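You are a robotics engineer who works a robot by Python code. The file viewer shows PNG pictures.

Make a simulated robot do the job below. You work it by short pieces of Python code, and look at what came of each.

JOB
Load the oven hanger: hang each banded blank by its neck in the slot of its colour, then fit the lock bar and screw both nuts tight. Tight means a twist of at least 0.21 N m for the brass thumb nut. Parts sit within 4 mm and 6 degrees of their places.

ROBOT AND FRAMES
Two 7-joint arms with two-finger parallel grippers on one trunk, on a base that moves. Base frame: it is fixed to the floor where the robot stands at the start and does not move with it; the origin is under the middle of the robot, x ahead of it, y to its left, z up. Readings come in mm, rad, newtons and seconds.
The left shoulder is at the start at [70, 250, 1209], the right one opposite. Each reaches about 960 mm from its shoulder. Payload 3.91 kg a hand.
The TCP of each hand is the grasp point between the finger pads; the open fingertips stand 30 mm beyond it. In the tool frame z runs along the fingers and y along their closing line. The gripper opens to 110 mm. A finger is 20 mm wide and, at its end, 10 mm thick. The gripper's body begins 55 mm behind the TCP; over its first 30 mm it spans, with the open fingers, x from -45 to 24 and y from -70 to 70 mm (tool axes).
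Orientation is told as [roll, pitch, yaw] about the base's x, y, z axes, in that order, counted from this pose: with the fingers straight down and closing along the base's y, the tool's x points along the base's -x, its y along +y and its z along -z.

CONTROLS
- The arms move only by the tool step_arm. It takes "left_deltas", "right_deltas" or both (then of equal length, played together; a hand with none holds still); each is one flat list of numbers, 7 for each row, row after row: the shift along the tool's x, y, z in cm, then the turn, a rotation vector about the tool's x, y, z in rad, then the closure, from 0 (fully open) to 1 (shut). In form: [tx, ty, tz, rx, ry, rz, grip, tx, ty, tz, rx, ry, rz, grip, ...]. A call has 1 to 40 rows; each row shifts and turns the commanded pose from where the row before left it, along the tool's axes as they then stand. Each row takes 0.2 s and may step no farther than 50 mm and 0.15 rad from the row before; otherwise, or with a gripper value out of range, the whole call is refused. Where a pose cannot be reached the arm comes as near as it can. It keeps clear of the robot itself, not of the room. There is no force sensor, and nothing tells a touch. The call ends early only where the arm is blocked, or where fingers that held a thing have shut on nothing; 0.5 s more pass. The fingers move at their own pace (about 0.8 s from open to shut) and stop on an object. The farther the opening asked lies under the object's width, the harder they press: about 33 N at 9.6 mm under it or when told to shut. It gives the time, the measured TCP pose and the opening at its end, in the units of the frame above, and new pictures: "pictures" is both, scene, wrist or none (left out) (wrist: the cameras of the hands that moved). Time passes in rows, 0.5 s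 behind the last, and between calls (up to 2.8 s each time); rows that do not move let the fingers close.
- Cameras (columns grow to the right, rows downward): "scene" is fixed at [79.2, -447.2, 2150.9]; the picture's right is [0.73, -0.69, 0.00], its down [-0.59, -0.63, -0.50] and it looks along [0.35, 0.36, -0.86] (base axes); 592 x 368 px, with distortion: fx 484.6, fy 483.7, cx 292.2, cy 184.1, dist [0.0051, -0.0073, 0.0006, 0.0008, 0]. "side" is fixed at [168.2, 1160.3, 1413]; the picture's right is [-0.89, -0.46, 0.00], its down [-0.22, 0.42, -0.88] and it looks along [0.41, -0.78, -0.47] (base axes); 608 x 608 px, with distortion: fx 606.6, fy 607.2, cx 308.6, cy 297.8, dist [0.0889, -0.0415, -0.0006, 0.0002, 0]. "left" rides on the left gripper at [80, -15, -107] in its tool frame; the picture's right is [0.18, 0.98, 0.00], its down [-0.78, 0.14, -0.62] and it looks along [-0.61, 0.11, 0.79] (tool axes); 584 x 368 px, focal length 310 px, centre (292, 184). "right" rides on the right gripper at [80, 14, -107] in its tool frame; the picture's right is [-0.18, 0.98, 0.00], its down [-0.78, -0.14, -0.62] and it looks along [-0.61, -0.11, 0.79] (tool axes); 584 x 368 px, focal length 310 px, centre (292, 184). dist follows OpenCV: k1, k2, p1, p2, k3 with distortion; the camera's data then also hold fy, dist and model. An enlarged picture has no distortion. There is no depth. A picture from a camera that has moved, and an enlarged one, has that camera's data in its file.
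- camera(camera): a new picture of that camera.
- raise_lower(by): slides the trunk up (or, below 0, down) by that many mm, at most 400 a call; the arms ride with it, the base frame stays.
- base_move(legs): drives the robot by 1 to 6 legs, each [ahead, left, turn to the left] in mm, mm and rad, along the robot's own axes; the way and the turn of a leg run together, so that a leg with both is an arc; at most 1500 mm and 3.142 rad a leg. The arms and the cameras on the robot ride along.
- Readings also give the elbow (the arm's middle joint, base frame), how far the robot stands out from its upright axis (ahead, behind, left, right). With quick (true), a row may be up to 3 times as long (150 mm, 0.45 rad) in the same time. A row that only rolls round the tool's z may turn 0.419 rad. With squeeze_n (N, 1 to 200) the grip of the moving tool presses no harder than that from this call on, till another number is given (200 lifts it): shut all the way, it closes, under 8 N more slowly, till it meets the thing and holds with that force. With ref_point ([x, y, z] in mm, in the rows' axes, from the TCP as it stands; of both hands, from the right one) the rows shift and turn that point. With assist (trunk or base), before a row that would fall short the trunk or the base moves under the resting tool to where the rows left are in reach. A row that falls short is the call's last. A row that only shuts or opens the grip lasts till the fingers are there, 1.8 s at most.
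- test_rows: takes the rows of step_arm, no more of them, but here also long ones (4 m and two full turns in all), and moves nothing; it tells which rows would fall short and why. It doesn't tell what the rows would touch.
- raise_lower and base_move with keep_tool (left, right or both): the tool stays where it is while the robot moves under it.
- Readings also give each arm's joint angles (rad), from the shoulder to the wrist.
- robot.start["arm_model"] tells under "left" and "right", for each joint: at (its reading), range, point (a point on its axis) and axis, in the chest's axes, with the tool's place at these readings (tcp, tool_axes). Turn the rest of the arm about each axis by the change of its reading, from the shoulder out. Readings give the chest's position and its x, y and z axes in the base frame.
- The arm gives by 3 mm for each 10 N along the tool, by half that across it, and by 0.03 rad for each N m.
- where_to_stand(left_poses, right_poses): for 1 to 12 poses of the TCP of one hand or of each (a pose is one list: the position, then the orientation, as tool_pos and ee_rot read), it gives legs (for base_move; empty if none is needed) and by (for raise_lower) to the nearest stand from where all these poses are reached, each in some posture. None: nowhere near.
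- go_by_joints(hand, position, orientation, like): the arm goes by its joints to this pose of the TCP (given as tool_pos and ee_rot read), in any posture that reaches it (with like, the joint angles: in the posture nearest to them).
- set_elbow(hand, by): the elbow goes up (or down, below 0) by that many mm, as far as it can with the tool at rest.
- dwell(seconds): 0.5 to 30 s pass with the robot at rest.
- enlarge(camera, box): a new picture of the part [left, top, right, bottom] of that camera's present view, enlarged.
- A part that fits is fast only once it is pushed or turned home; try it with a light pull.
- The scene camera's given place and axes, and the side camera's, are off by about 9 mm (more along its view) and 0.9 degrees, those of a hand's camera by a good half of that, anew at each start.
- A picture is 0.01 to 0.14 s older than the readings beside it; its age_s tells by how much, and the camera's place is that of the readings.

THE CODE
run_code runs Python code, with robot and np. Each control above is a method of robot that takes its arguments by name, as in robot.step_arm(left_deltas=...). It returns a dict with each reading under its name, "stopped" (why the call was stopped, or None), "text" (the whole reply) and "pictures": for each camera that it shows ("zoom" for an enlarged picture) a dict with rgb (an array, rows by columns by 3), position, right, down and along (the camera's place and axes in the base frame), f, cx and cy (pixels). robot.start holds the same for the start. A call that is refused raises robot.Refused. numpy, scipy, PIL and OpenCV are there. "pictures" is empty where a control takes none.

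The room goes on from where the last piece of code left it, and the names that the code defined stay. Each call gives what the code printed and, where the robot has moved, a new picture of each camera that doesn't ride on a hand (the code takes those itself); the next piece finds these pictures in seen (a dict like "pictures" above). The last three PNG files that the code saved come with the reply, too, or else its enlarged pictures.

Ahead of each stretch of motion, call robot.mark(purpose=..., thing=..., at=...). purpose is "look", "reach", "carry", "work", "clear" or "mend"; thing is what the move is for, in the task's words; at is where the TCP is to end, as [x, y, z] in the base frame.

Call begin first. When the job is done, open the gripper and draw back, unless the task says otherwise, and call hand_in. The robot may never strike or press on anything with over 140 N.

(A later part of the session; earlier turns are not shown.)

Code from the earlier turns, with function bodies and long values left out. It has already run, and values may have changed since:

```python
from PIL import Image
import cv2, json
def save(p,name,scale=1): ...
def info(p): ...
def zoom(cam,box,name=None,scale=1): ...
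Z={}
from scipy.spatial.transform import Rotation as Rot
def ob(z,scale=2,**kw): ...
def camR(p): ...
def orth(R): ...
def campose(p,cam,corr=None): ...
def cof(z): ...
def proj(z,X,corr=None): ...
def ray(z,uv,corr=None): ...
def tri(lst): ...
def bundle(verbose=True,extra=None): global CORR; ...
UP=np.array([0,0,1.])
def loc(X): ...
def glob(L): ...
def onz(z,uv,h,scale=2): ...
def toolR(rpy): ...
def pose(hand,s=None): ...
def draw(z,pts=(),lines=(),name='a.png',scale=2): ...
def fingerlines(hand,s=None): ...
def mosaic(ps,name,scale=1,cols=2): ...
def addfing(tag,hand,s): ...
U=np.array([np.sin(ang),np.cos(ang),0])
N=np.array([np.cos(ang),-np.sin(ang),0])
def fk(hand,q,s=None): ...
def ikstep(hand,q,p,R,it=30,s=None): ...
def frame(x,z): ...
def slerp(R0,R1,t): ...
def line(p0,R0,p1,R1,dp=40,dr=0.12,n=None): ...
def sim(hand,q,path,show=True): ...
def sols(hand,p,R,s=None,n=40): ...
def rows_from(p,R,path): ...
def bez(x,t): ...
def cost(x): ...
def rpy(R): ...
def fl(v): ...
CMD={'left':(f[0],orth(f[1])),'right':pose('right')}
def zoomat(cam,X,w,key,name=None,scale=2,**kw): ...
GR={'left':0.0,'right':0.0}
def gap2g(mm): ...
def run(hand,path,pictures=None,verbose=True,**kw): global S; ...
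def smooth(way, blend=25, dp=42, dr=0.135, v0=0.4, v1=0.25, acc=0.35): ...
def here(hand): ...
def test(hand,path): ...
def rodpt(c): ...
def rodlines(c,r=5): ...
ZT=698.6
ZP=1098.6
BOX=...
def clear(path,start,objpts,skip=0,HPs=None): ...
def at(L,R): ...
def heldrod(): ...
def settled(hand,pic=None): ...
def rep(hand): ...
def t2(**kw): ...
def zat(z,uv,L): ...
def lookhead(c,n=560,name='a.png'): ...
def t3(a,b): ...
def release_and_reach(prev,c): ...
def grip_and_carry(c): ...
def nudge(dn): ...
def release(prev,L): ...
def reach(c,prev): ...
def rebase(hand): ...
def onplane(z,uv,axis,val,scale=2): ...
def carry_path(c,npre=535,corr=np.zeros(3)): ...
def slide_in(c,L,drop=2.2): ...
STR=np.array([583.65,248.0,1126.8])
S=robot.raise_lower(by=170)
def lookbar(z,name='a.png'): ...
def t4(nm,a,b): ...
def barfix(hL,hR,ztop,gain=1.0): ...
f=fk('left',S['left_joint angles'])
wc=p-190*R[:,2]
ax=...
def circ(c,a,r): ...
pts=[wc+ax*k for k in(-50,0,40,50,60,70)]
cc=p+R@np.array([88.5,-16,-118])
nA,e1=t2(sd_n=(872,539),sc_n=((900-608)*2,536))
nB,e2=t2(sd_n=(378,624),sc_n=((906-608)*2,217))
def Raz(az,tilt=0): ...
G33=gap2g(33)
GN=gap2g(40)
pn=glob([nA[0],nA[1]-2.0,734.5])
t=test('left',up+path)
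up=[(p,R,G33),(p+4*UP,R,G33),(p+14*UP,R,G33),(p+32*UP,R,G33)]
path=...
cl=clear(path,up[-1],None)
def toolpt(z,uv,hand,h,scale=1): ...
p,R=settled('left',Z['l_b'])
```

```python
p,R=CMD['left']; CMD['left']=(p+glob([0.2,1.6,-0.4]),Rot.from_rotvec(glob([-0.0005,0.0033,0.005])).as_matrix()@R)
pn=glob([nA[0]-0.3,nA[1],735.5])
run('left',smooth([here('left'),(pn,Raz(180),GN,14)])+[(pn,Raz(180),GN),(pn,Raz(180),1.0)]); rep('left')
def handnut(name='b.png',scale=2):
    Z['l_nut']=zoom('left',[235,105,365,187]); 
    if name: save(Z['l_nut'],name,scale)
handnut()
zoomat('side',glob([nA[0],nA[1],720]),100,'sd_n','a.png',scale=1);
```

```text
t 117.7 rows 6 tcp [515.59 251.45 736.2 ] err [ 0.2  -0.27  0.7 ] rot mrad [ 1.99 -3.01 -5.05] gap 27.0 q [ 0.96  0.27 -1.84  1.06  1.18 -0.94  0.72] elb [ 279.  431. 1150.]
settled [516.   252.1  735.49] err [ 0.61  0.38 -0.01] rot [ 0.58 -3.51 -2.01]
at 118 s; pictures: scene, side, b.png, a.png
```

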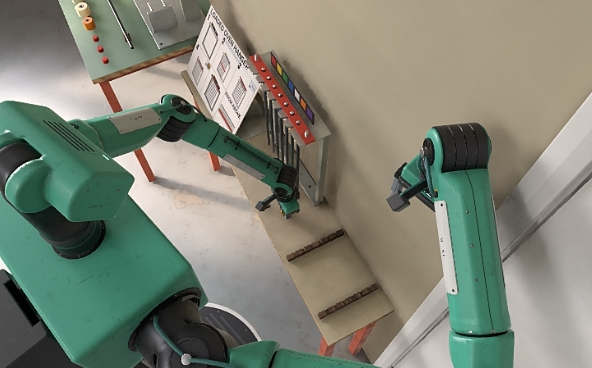

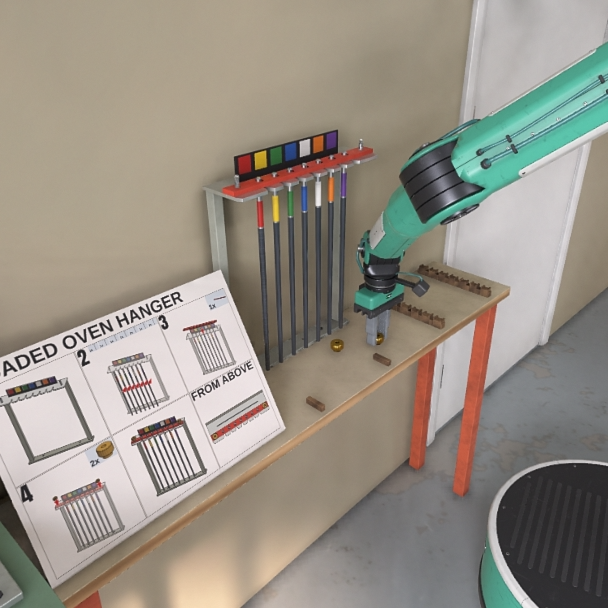

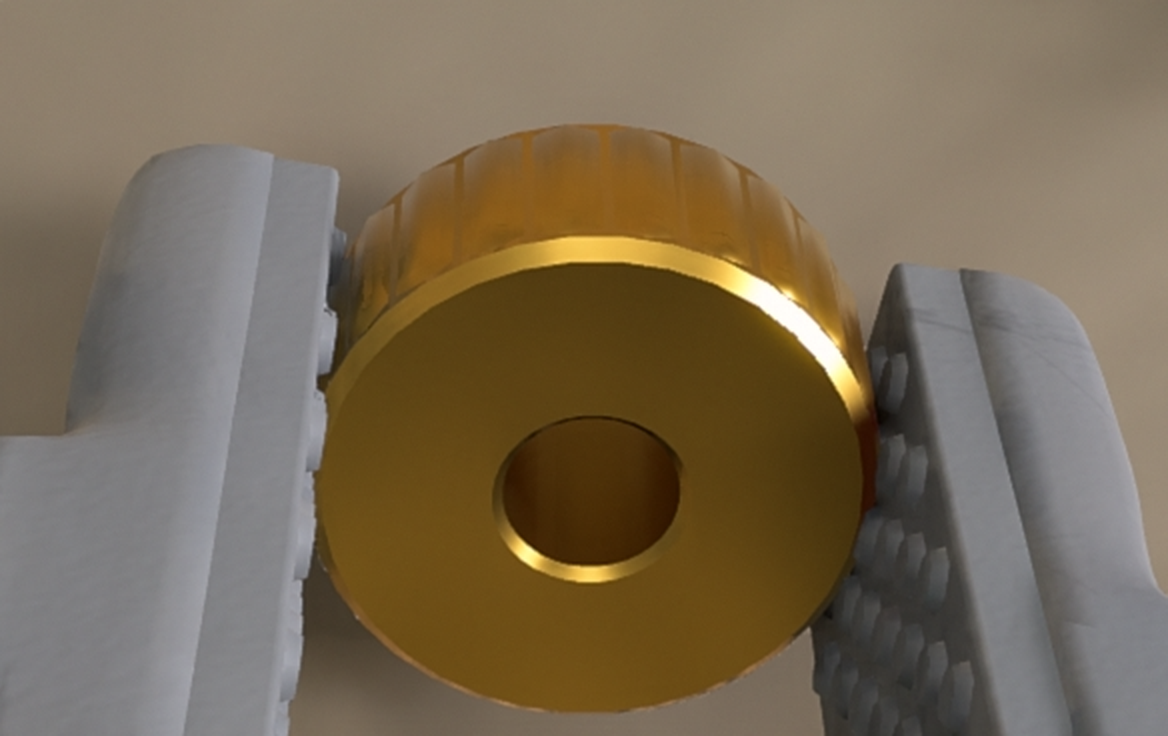

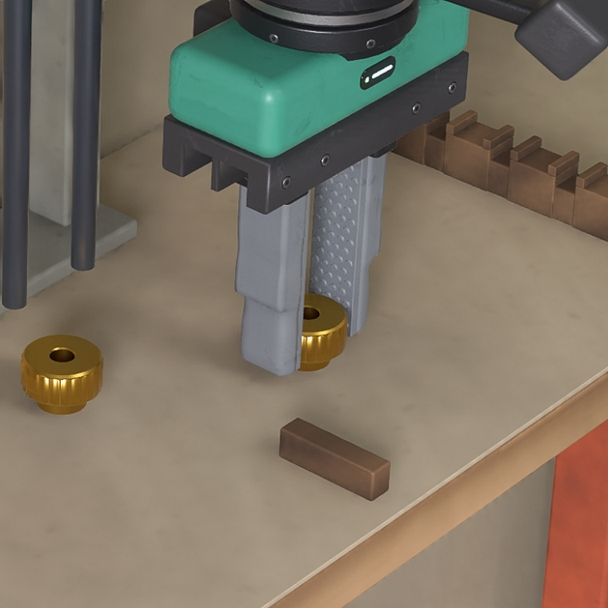

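```python
print(toolpt('l_nut',(589,498),'left',717.3,2))
del BOX['nutA']
NUTP=np.array([[14*np.cos(a),14*np.sin(a),z] for a in np.arange(0,6.28,.5) for z in(18.5,37.2)]+[[0,0,37.2]])
ph=glob([STR[0],STR[1],1169])
path=smooth([here('left'),(pn+45*UP,Raz(180),1,30),(glob([475,250,860]),Raz(195),1),(glob([478,248,1140]),Raz(255),1),(glob([535,248,1198]),Raz(278),1),(ph+22*UP,Raz(290),1,25),(ph,Raz(290),1,12)],blend=18)
path=[(p,R,1.0) for p,R,g in path]
cl=clear(path,here('left'),NUTP,skip=1); print(len(path),cl); t=test('left',path+[(ph,Raz(a),1) for a in(210,130,50)]); print(t); assert t.startswith('every')
assert all(v[0]>9 for k,v in cl.items() if k[1] not in('studR',))
robot.mark(purpose='carry',thing='first brass thumb nut',at=fl(ph-8*UP))
run('left',path); rep('left')
def looknut(st,z,name='a.png',hand=True):
    X=glob([st[0],st[1],z]); ims=[]
    for cam,w,k in(('side',100,'sd_h'),('scene',90,'sc_h')):
        zoomat(cam,X,w,k); uv=proj(k,X); x0,y0=int(uv[0])-100,int(uv[1])-90; q=dict(Z[k]); 
        q['rgb']=np.array(Image.fromarray(q['rgb']).crop((x0,y0,x0+200,y0+180)).resize((600,540),Image.LANCZOS)); q['f']*=3; q['cx']=(q['cx']-x0)*3; q['cy']=(q['cy']-y0)*3; Z[k+'3']=q
        im=q['rgb'].copy()
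        if cam=='side':
            for zz in range(1105,1156,5):
                u_,v_=proj(k+'3',glob([st[0],st[1],zz])); cv2.line(im,(0,int(v_)),(25,int(v_)),(0,255,255),1); cv2.putText(im,str(zz),(28,int(v_)+4),0,0.4,(0,255,255),1); cv2.circle(im,(int(u_),int(v_)),1,(0,255,255),-1)
        ims.append(Image.fromarray(im))
    if hand: handnut(None); ims.append(Z['l_nut'])
    mosaic(ims,name,cols=3)
looknut(STR,1130)
```

```text
(array([515.9, 252. , 717.3]), array([ 0.16, -0.11, 18.19]))
20 {('obj', 'table'): (19.0, 1), ('obj', 'plate'): (33.2, 19), ('obj', 'postR'): (41.2, 19), ('obj', 'board'): (28.3, 17), ('obj', 'hung'): (43.4, 19), ('obj', 'studR'): (4.8, 19), ('obj', 'bar'): (18.8, 19), ('hand', 'table'): (26.2, 1), ('hand', 'wall'): (13.7, 17), ('hand', 'plate'): (17.3, 9), ('hand', 'postR'): (40.7, 19), ('hand', 'board'): (8.8, 19), ('hand', 'nutB'): (41.8, 1), ('hand', 'hung'): (23.4, 1), ('hand', 'studR'): (17.1, 19), ('hand', 'bar'): (26.0, 19)}
every row is in reach
Traceback (most recent call last):
  File "code62", line 9, in <module>
    assert all(v[0]>9 for k,v in cl.items() if k[1] not in('studR',))
           ~~~^^^^^^^^^^^^^^^^^^^^^^^^^^^^^^^^^^^^^^^^^^^^^^^^^^^^^^^
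AssertionError
at 118 s; pictures: scene, side
```

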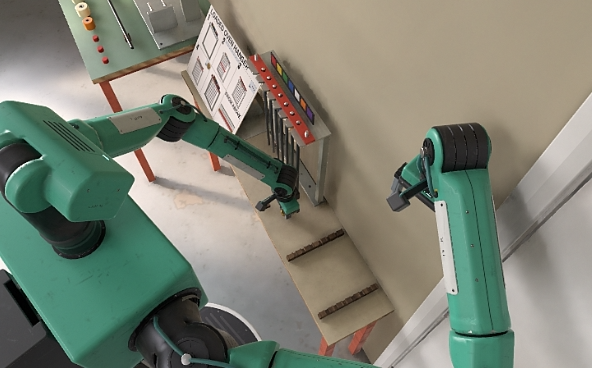

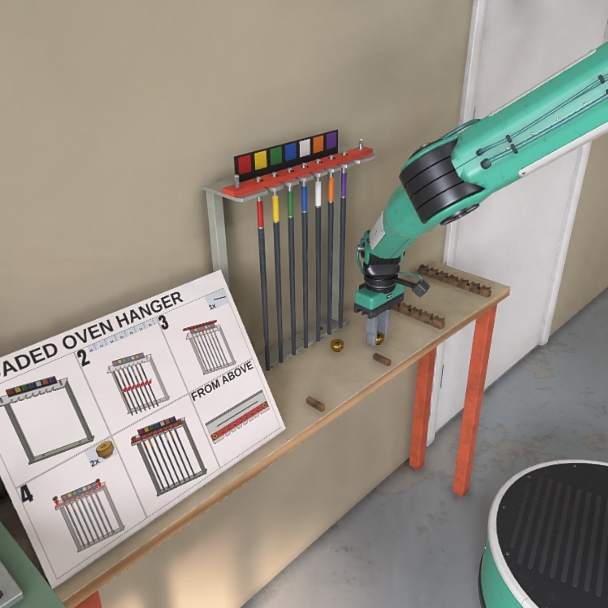

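```python
robot.mark(purpose='carry',thing='first brass thumb nut',at=fl(ph-8*UP))
run('left',path); rep('left')
def looknut(st,z,name='a.png',hand=True):
    X=glob([st[0],st[1],z]); ims=[]
    for cam,w,k in(('side',100,'sd_h'),('scene',90,'sc_h')):
        zoomat(cam,X,w,k); uv=proj(k,X); x0,y0=int(uv[0])-100,int(uv[1])-90; q=dict(Z[k]); 
        q['rgb']=np.array(Image.fromarray(q['rgb']).crop((x0,y0,x0+200,y0+180)).resize((600,540),Image.LANCZOS)); q['f']*=3; q['cx']=(q['cx']-x0)*3; q['cy']=(q['cy']-y0)*3; Z[k+'3']=q
        im=q['rgb'].copy()
        if cam=='side':
            for zz in range(1105,1156,5):
                u_,v_=proj(k+'3',glob([st[0],st[1],zz])); cv2.line(im,(0,int(v_)),(25,int(v_)),(0,255,255),1); cv2.putText(im,str(zz),(28,int(v_)+4),0,0.4,(0,255,255),1); cv2.circle(im,(int(u_),int(v_)),1,(0,255,255),-1)
        ims.append(Image.fromarray(im))
    if hand: handnut(None); ims.append(Z['l_nut'])
    mosaic(ims,name,cols=3)
looknut(STR,1130)
```

```text
t 122.9 rows 20 tcp [ 583.29  247.61 1171.  ] err [-0.36 -0.39  2.  ] rot mrad [ 3.32 -6.24 -2.92] gap 27.0 q [ 1.46  0.43 -1.45  1.55  1.46 -1.64  2.75] elb [ 310.  506. 1340.]
settled [ 582.41  248.81 1172.33] err [-1.24  0.81  3.33] rot [ 2.85 -6.68 -0.38]
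at 123 s; pictures: scene, side, a.png
```

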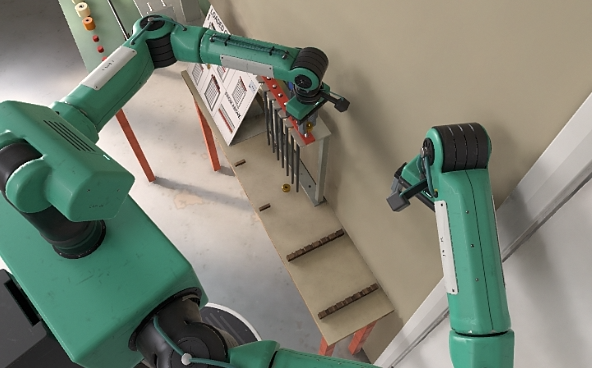

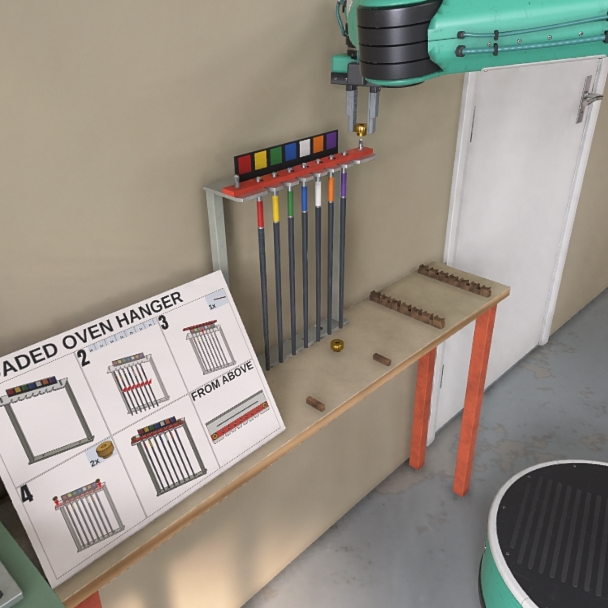

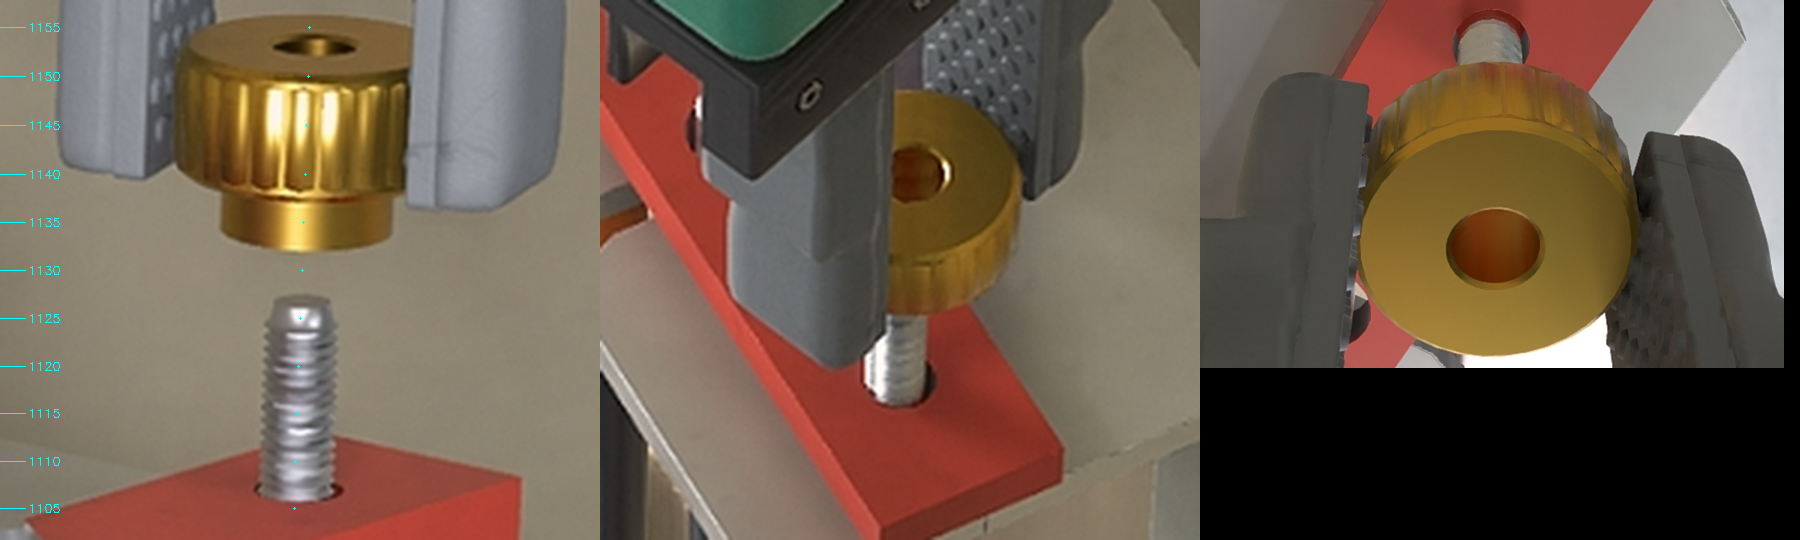

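```python
L,e=t3((314,45),(914,173)); print(L,e,L-STR)
p,R,g=here('left'); d=glob([STR[0]-L[0],STR[1]-L[1],0])*0.7
R=Rot.from_rotvec(glob([-0.002,0.004,0])).as_matrix()@R
run('left',[(p+d-a*UP,R,1) for a in(4,7,10,13)]); rep('left'); looknut(STR,1130)
```

```text
[ 584.29  246.57 1152.96] [0.08 0.08] [ 0.64 -1.43 26.16]
t 124.1 rows 4 tcp [ 582.2   249.58 1156.4 ] err [-1.    0.58  0.4 ] rot mrad [-2.71 -5.7  -3.9 ] gap 27.0 q [ 1.44  0.44 -1.46  1.55  1.45 -1.62  2.74] elb [ 308.  508. 1333.]
settled [ 581.75  250.1  1157.6 ] err [-1.46  1.1   1.6 ] rot [-1.01 -6.21  0.22]
at 124 s; pictures: scene, side, a.png
```

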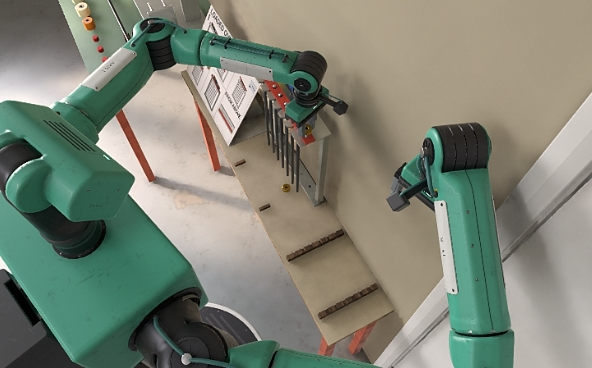

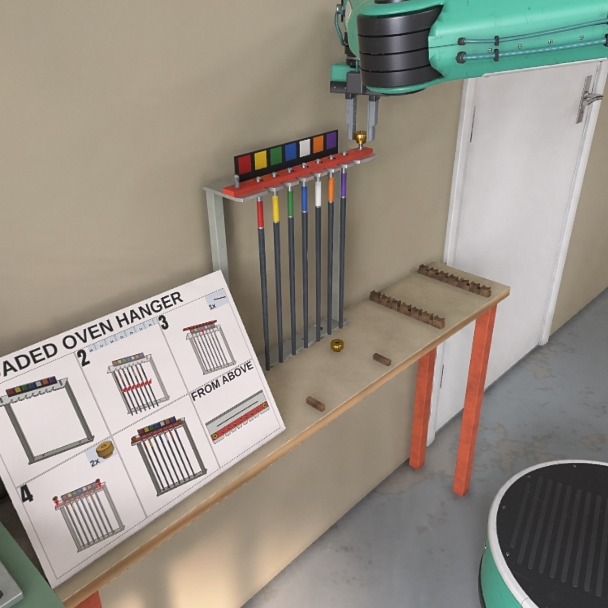

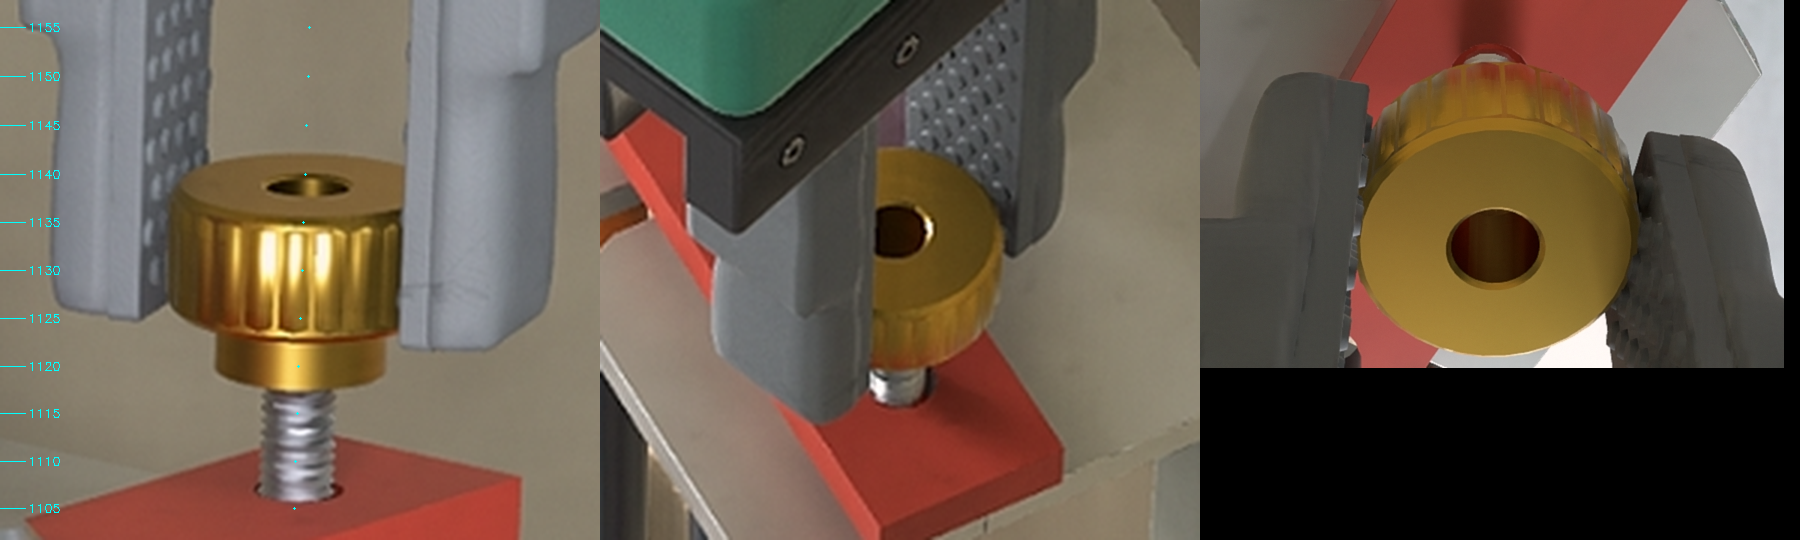

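```python
L,e=t3((308,186),(899,231)); print(L,e,L-STR)
p,R,g=here('left'); d=glob([0.2,0.4,0])
run('left',[(p+d-a*UP,R,1) for a in(3,6,8)]); rep('left'); looknut(STR,1130)
```

```text
[ 583.26  248.19 1138.96] [0.18 0.18] [-0.39  0.19 12.16]
t 125.1 rows 3 tcp [ 581.71  248.4  1149.2 ] err [-1.69 -1.    1.2 ] rot mrad [-0.83 -5.02 -3.91] gap 27.2 q [ 1.42  0.44 -1.46  1.55  1.44 -1.61  2.74] elb [ 311.  505. 1328.]
settled [ 581.61  249.05 1148.07] err [-1.79 -0.35  0.07] rot [-2.36 -4.63 -0.82]
at 125 s; pictures: scene, side, a.png
```

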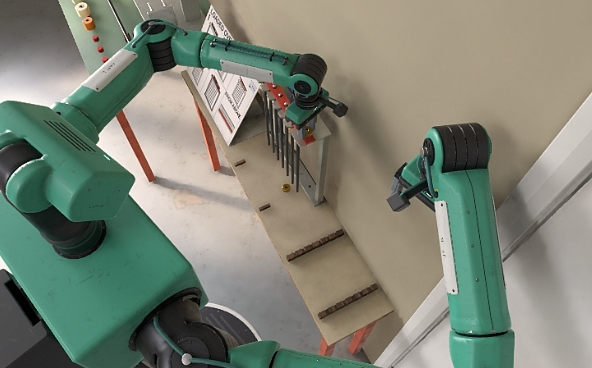

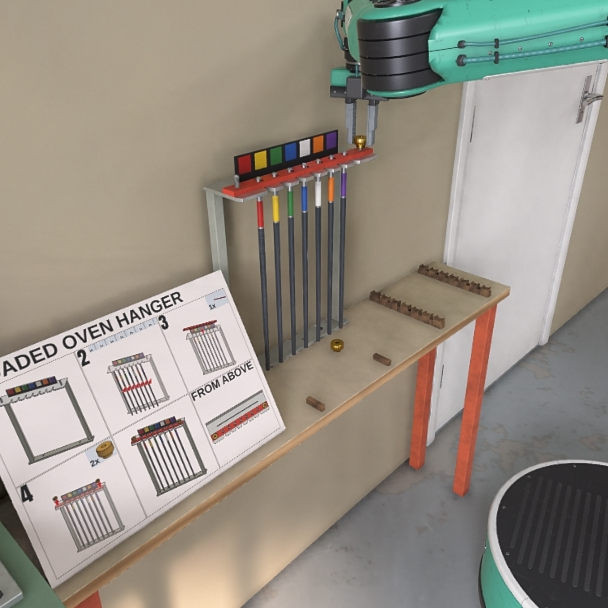

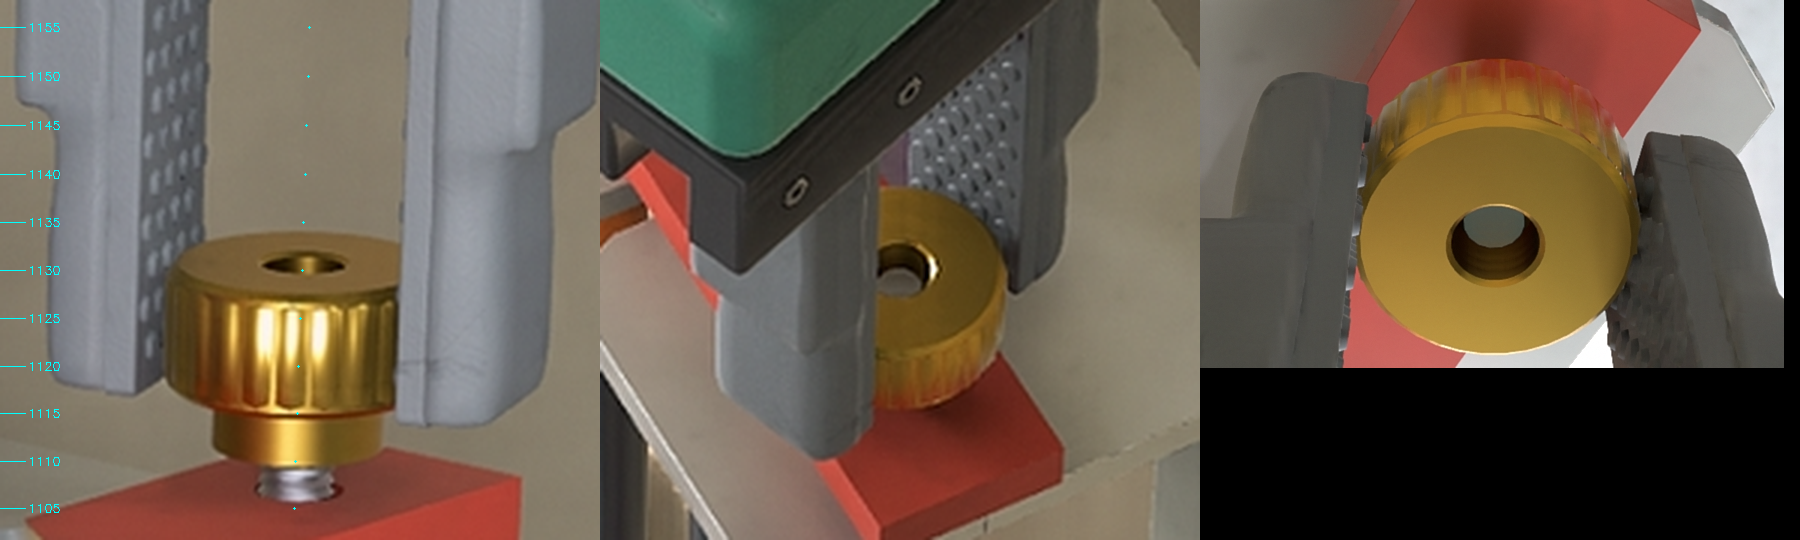

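```python
L,e=t3((304,264),(902,270)); print(L,e,L-STR)
p,R,g=here('left')
run('left',[(p-a*UP,R,1) for a in(2.5,)]); rep('left'); looknut(STR,1130)
```

```text
[ 583.73  247.77 1130.7 ] [0.11 0.11] [ 0.08 -0.23  3.9 ]
t 125.4 rows 1 tcp [ 581.62  248.37 1149.2 ] err [-1.79 -1.03  3.7 ] rot mrad [-2.71 -5.7  -3.9 ] gap 26.8 q [ 1.42  0.44 -1.46  1.55  1.43 -1.61  2.74] elb [ 311.  505. 1328.]
settled [ 581.56  249.05 1147.98] err [-1.84 -0.35  2.48] rot [-2.73 -6.23 -0.81]
at 125 s; pictures: scene, side, a.png
```

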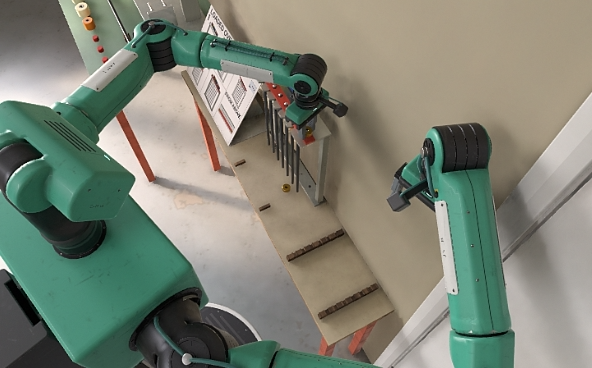

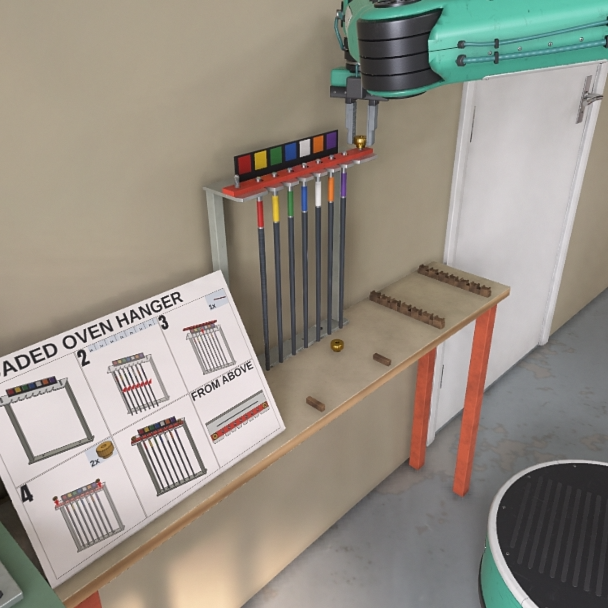

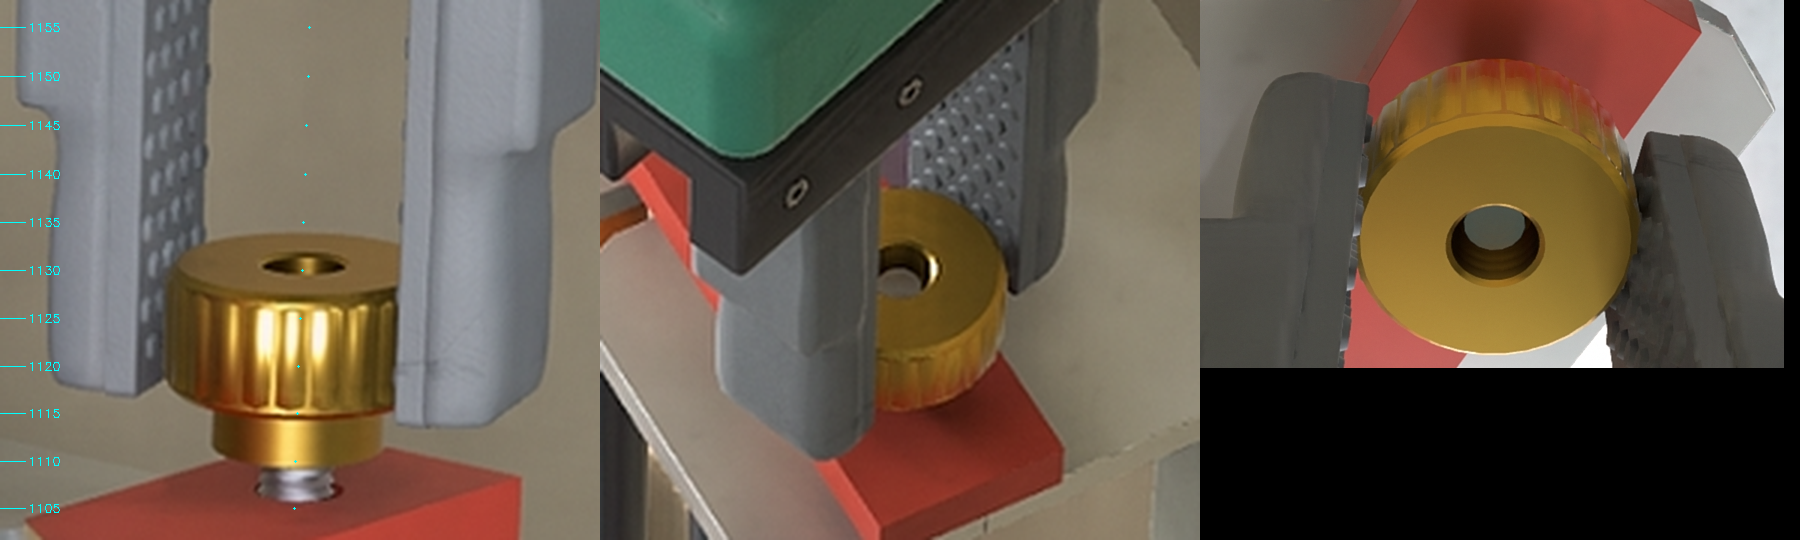

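```python
def raw(rows,hand='left',verbose=True,**kw):
    global S
    p,R=CMD[hand]
    S=robot.step_arm(**{hand+'_deltas':[float(a) for r in rows for a in r]},**kw)
    for r in rows: p=p+R@np.array(r[:3])*10; R=R@Rot.from_rotvec(r[3:6]).as_matrix()
    CMD[hand]=(p,R); GR[hand]=rows[-1][6]; pm,Rm=pose(hand)
    if verbose: print('t',S['time_s'],'tcp',loc(pm),'err',loc(pm-p),'rot',1000*loc(Rot.from_matrix(Rm@R.T).as_rotvec()),'gap',S[hand+'_finger_gap'],'az %.1f'%(np.degrees(np.arctan2(R[:,0]@U,R[:,0]@N))%360),'q',np.array(S[hand+'_joint angles']))
    if S['stopped']: print('STOPPED',S['text']); CMD[hand]=pose(hand); raise RuntimeError('stopped')
def roll(deg,g):
    a=np.radians(abs(deg)); n=int(np.ceil(a/0.4189-1e-9)); w=np.r_[0.5,np.ones(n-1),0.5]; w=w/w.sum()*a*np.sign(deg)
    return [[0,0,0,0,0,float(x),g] for x in w]
robot.mark(purpose='work',thing='first brass thumb nut',at=fl(CMD['left'][0]-4*UP))
raw(roll(240,1.0)); rep('left'); looknut(STR,1130)
```

```text
t 128.0 tcp [ 582.48  245.71 1148.1 ] err [-0.92 -3.69  2.6 ] rot [-1.71 -2.19 -3.11] gap 26.8 az 50.0 q [ 1.5   0.44 -1.58  1.54  1.51 -1.53 -1.45]
settled [ 582.8   246.11 1147.39] err [-0.61 -3.29  1.89] rot [-2.51 -4.75 -1.8 ]
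at 128 s; pictures: scene, side, a.png
```

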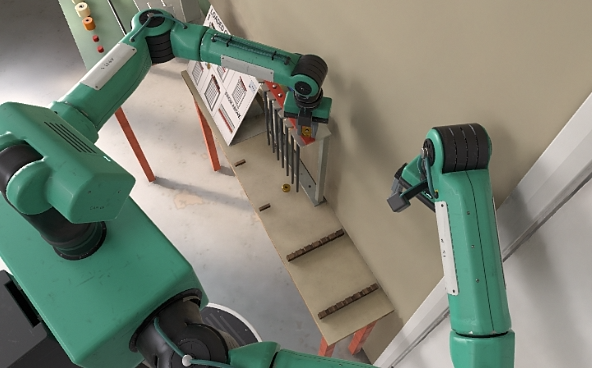

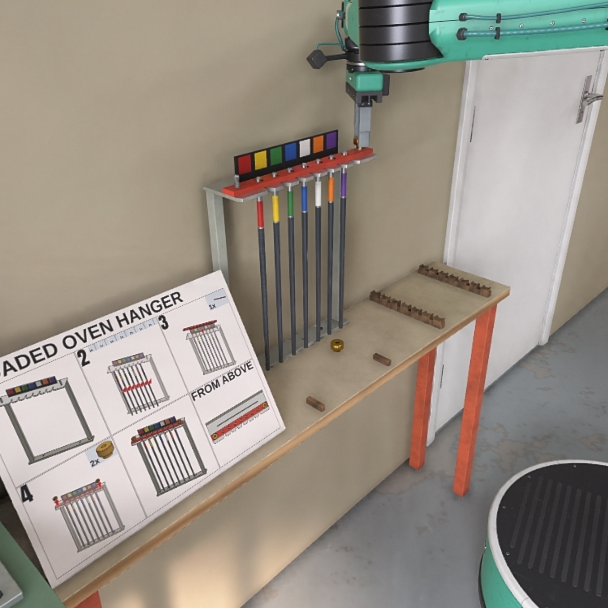

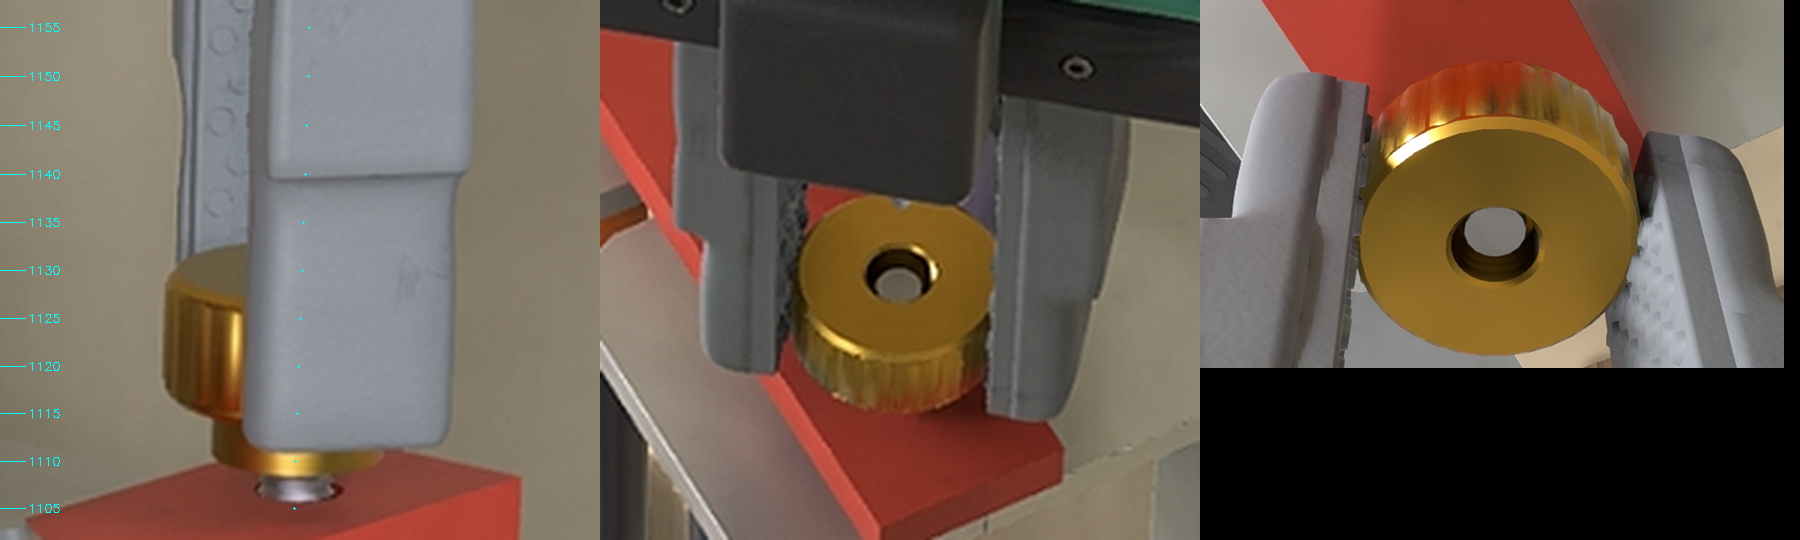

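```python
G36=gap2g(36)
def shiftrow(dl,g): return list(CMD['left'][1].T@glob(dl)/10)+[0,0,0,g]
def cycle(dl=None,deg=240,back=None,**kw):
    back=deg if back is None else back
    rows=[[0,0,0,0,0,0,G36]]+([shiftrow(dl,G36)] if dl is not None else [])+roll(-back,G36)+[[0,0,0,0,0,0,1.0]]+roll(deg,1.0)
    raw(rows,**kw)
cycle([0.2,-1.8,0]); rep('left'); looknut(STR,1130,'a.png')
cycle(); rep('left'); looknut(STR,1130,'b.png')
```

```text
t 134.5 tcp [ 581.92  246.59 1144.7 ] err [-1.68 -1.01 -0.8 ] rot [ 0.59 -4.12  0.88] gap 26.8 az 50.0 q [ 1.5   0.44 -1.57  1.55  1.5  -1.53 -1.44]
settled [ 583.15  247.96 1146.95] err [-0.46  0.36  1.45] rot [ 2.48 -4.42  2.33]
t 140.5 tcp [ 580.86  247.01 1144.6 ] err [-2.74 -0.59 -0.9 ] rot [-0.54  0.75 -4.13] gap 26.8 az 50.0 q [ 1.5   0.43 -1.58  1.54  1.51 -1.53 -1.44]
settled [ 582.79  245.54 1143.46] err [-0.82 -2.06 -2.04] rot [-0.53  0.36 -3.53]
at 140 s; pictures: scene, side, a.png, b.png
```

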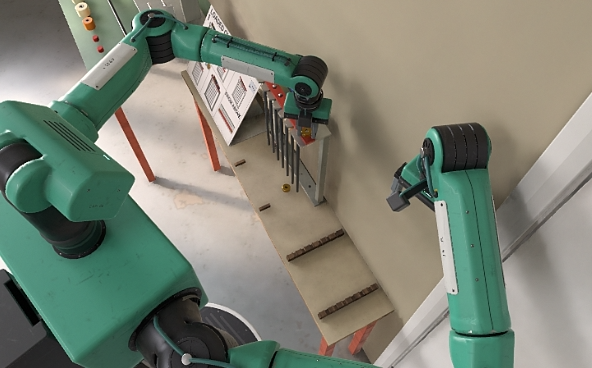

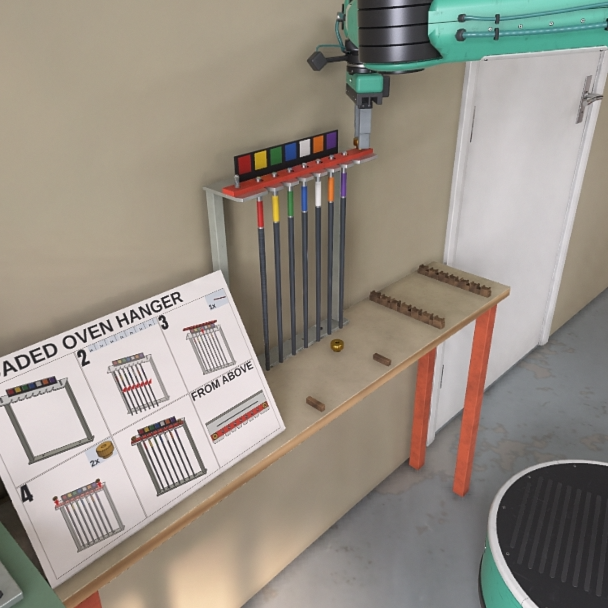

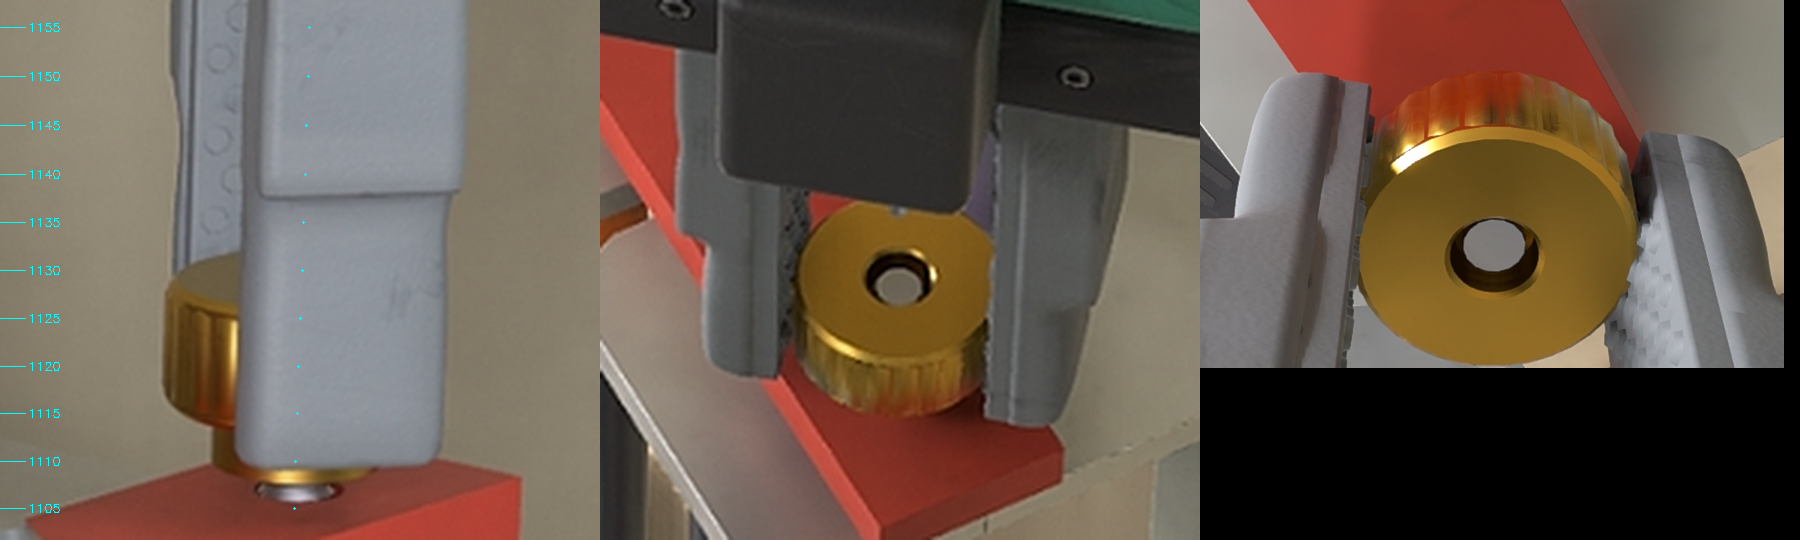

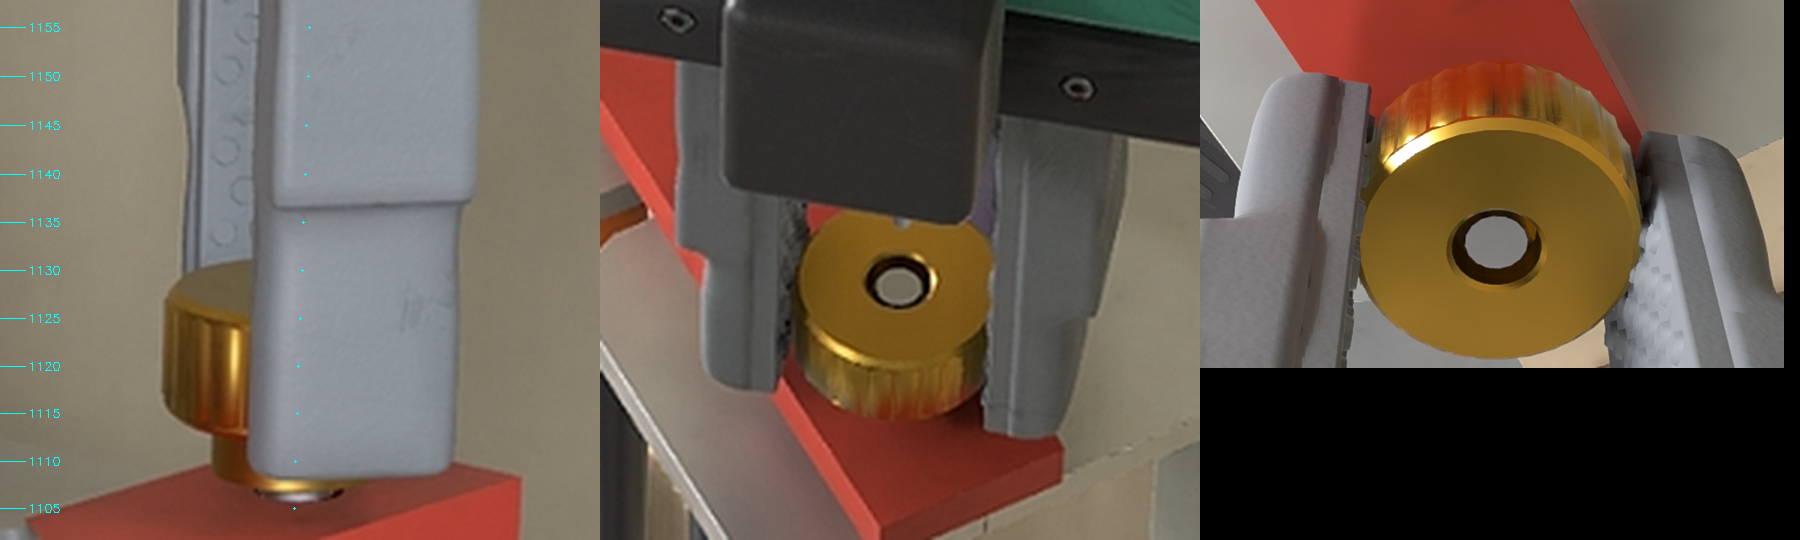

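```python
cycle([0.3,0.3,-2.0]); rep('left')
cycle(); rep('left'); looknut(STR,1130,'b.png')
```

```text
t 146.7 tcp [ 581.87  246.78 1144.4 ] err [-2.04 -1.12  0.9 ] rot [-1.6  -3.6  -7.11] gap 26.9 az 50.0 q [ 1.51  0.43 -1.59  1.54  1.51 -1.52 -1.45]
settled [ 581.78  247.22 1143.51] err [-2.13 -0.68  0.01] rot [-2.82 -2.29 -3.68]
t 153.1 tcp [ 581.4   246.96 1142.7 ] err [-2.51 -0.94 -0.8 ] rot [-1.59 -3.6  -6.11] gap 26.1 az 50.0 q [ 1.5   0.43 -1.58  1.54  1.5  -1.52 -1.45]
settled [ 582.41  247.23 1142.79] err [-1.49 -0.67 -0.71] rot [-2.72 -2.63 -2.43]
at 153 s; pictures: scene, side, b.png
```

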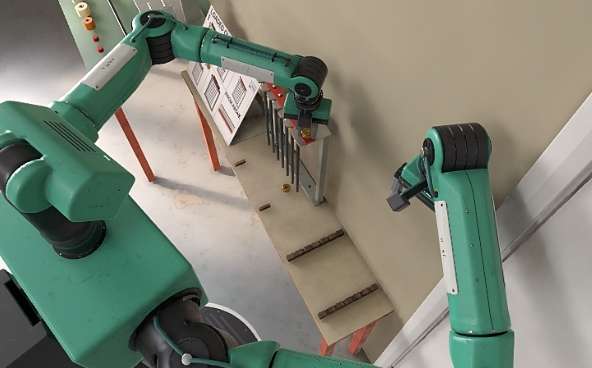

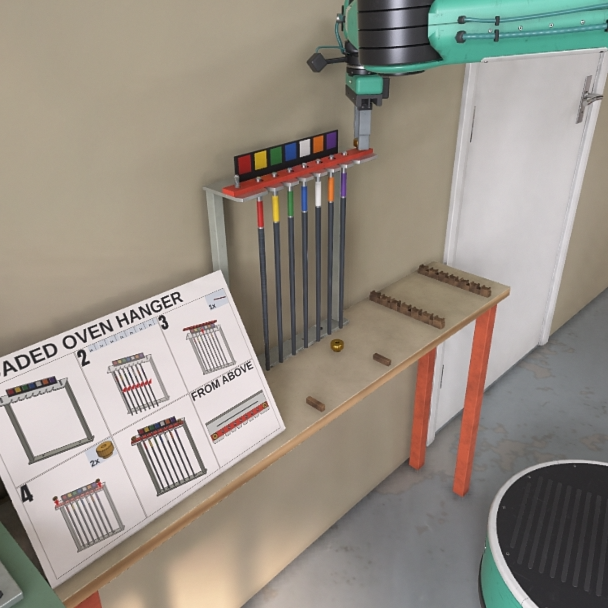

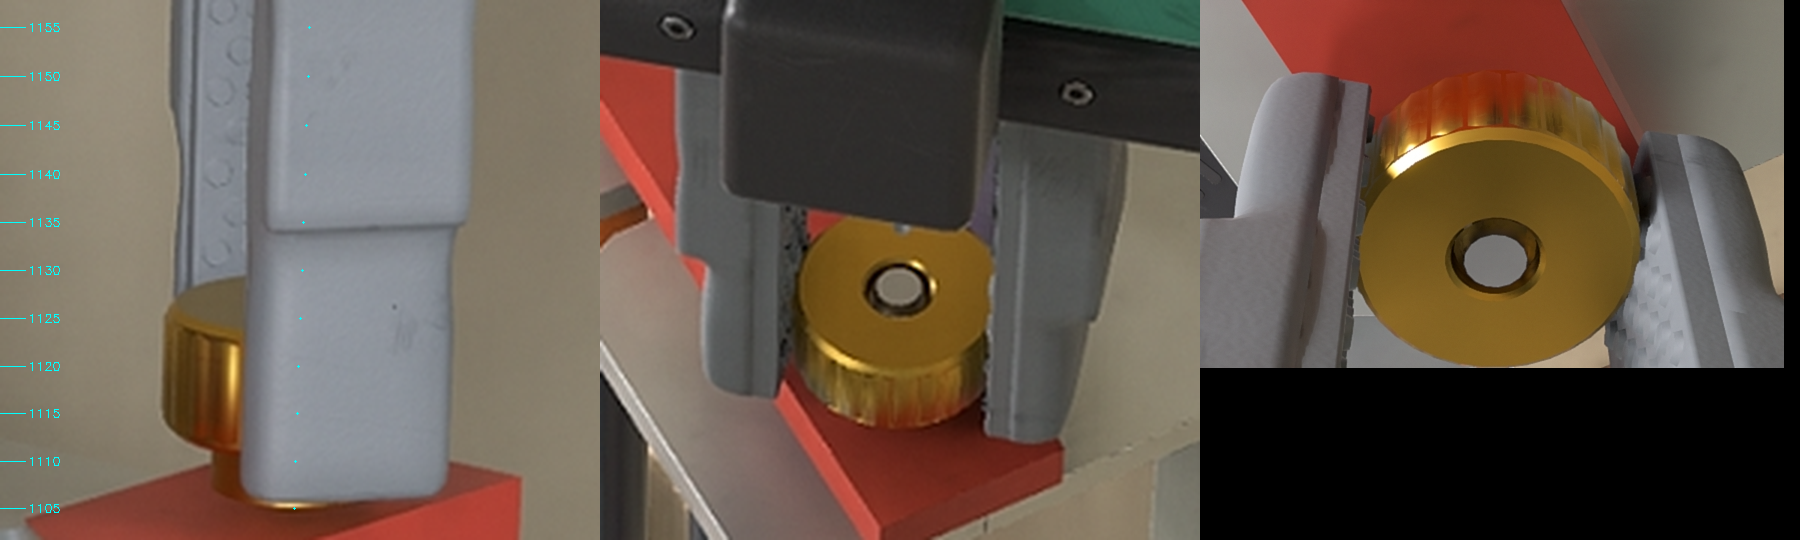

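```python
raw([[0,0,0,0,0,0,G36]]+roll(-240,G36)+[[0,0,0,0,0,0,1.0]]+roll(110,1.0),squeeze_n=22); rep('left'); looknut(STR,1125,'a.png')
raw(roll(37,1.0)); rep('left'); looknut(STR,1125,'b.png')
```

```text
t 158.6 tcp [ 584.39  248.13 1143.3 ] err [ 0.48  0.23 -0.2 ] rot [ 1.98 -9.01 -5.05] gap 26.7 az 180.0 q [ 1.48  0.44 -1.54  1.55  1.48 -1.55  0.83]
settled [ 584.57  248.19 1145.11] err [0.66 0.29 1.61] rot [  2.53 -11.49  -0.53]
t 159.6 tcp [ 583.47  248.07 1144.4 ] err [-0.44  0.18  0.9 ] rot [-3.23 -7.58 -6.27] gap 26.7 az 143.0 q [ 1.48  0.43 -1.55  1.54  1.49 -1.54  0.17]
settled [ 584.64  247.08 1144.24] err [ 0.74 -0.82  0.74] rot [-2.35 -6.47 -3.22]
at 160 s; pictures: scene, side, a.png, b.png
```

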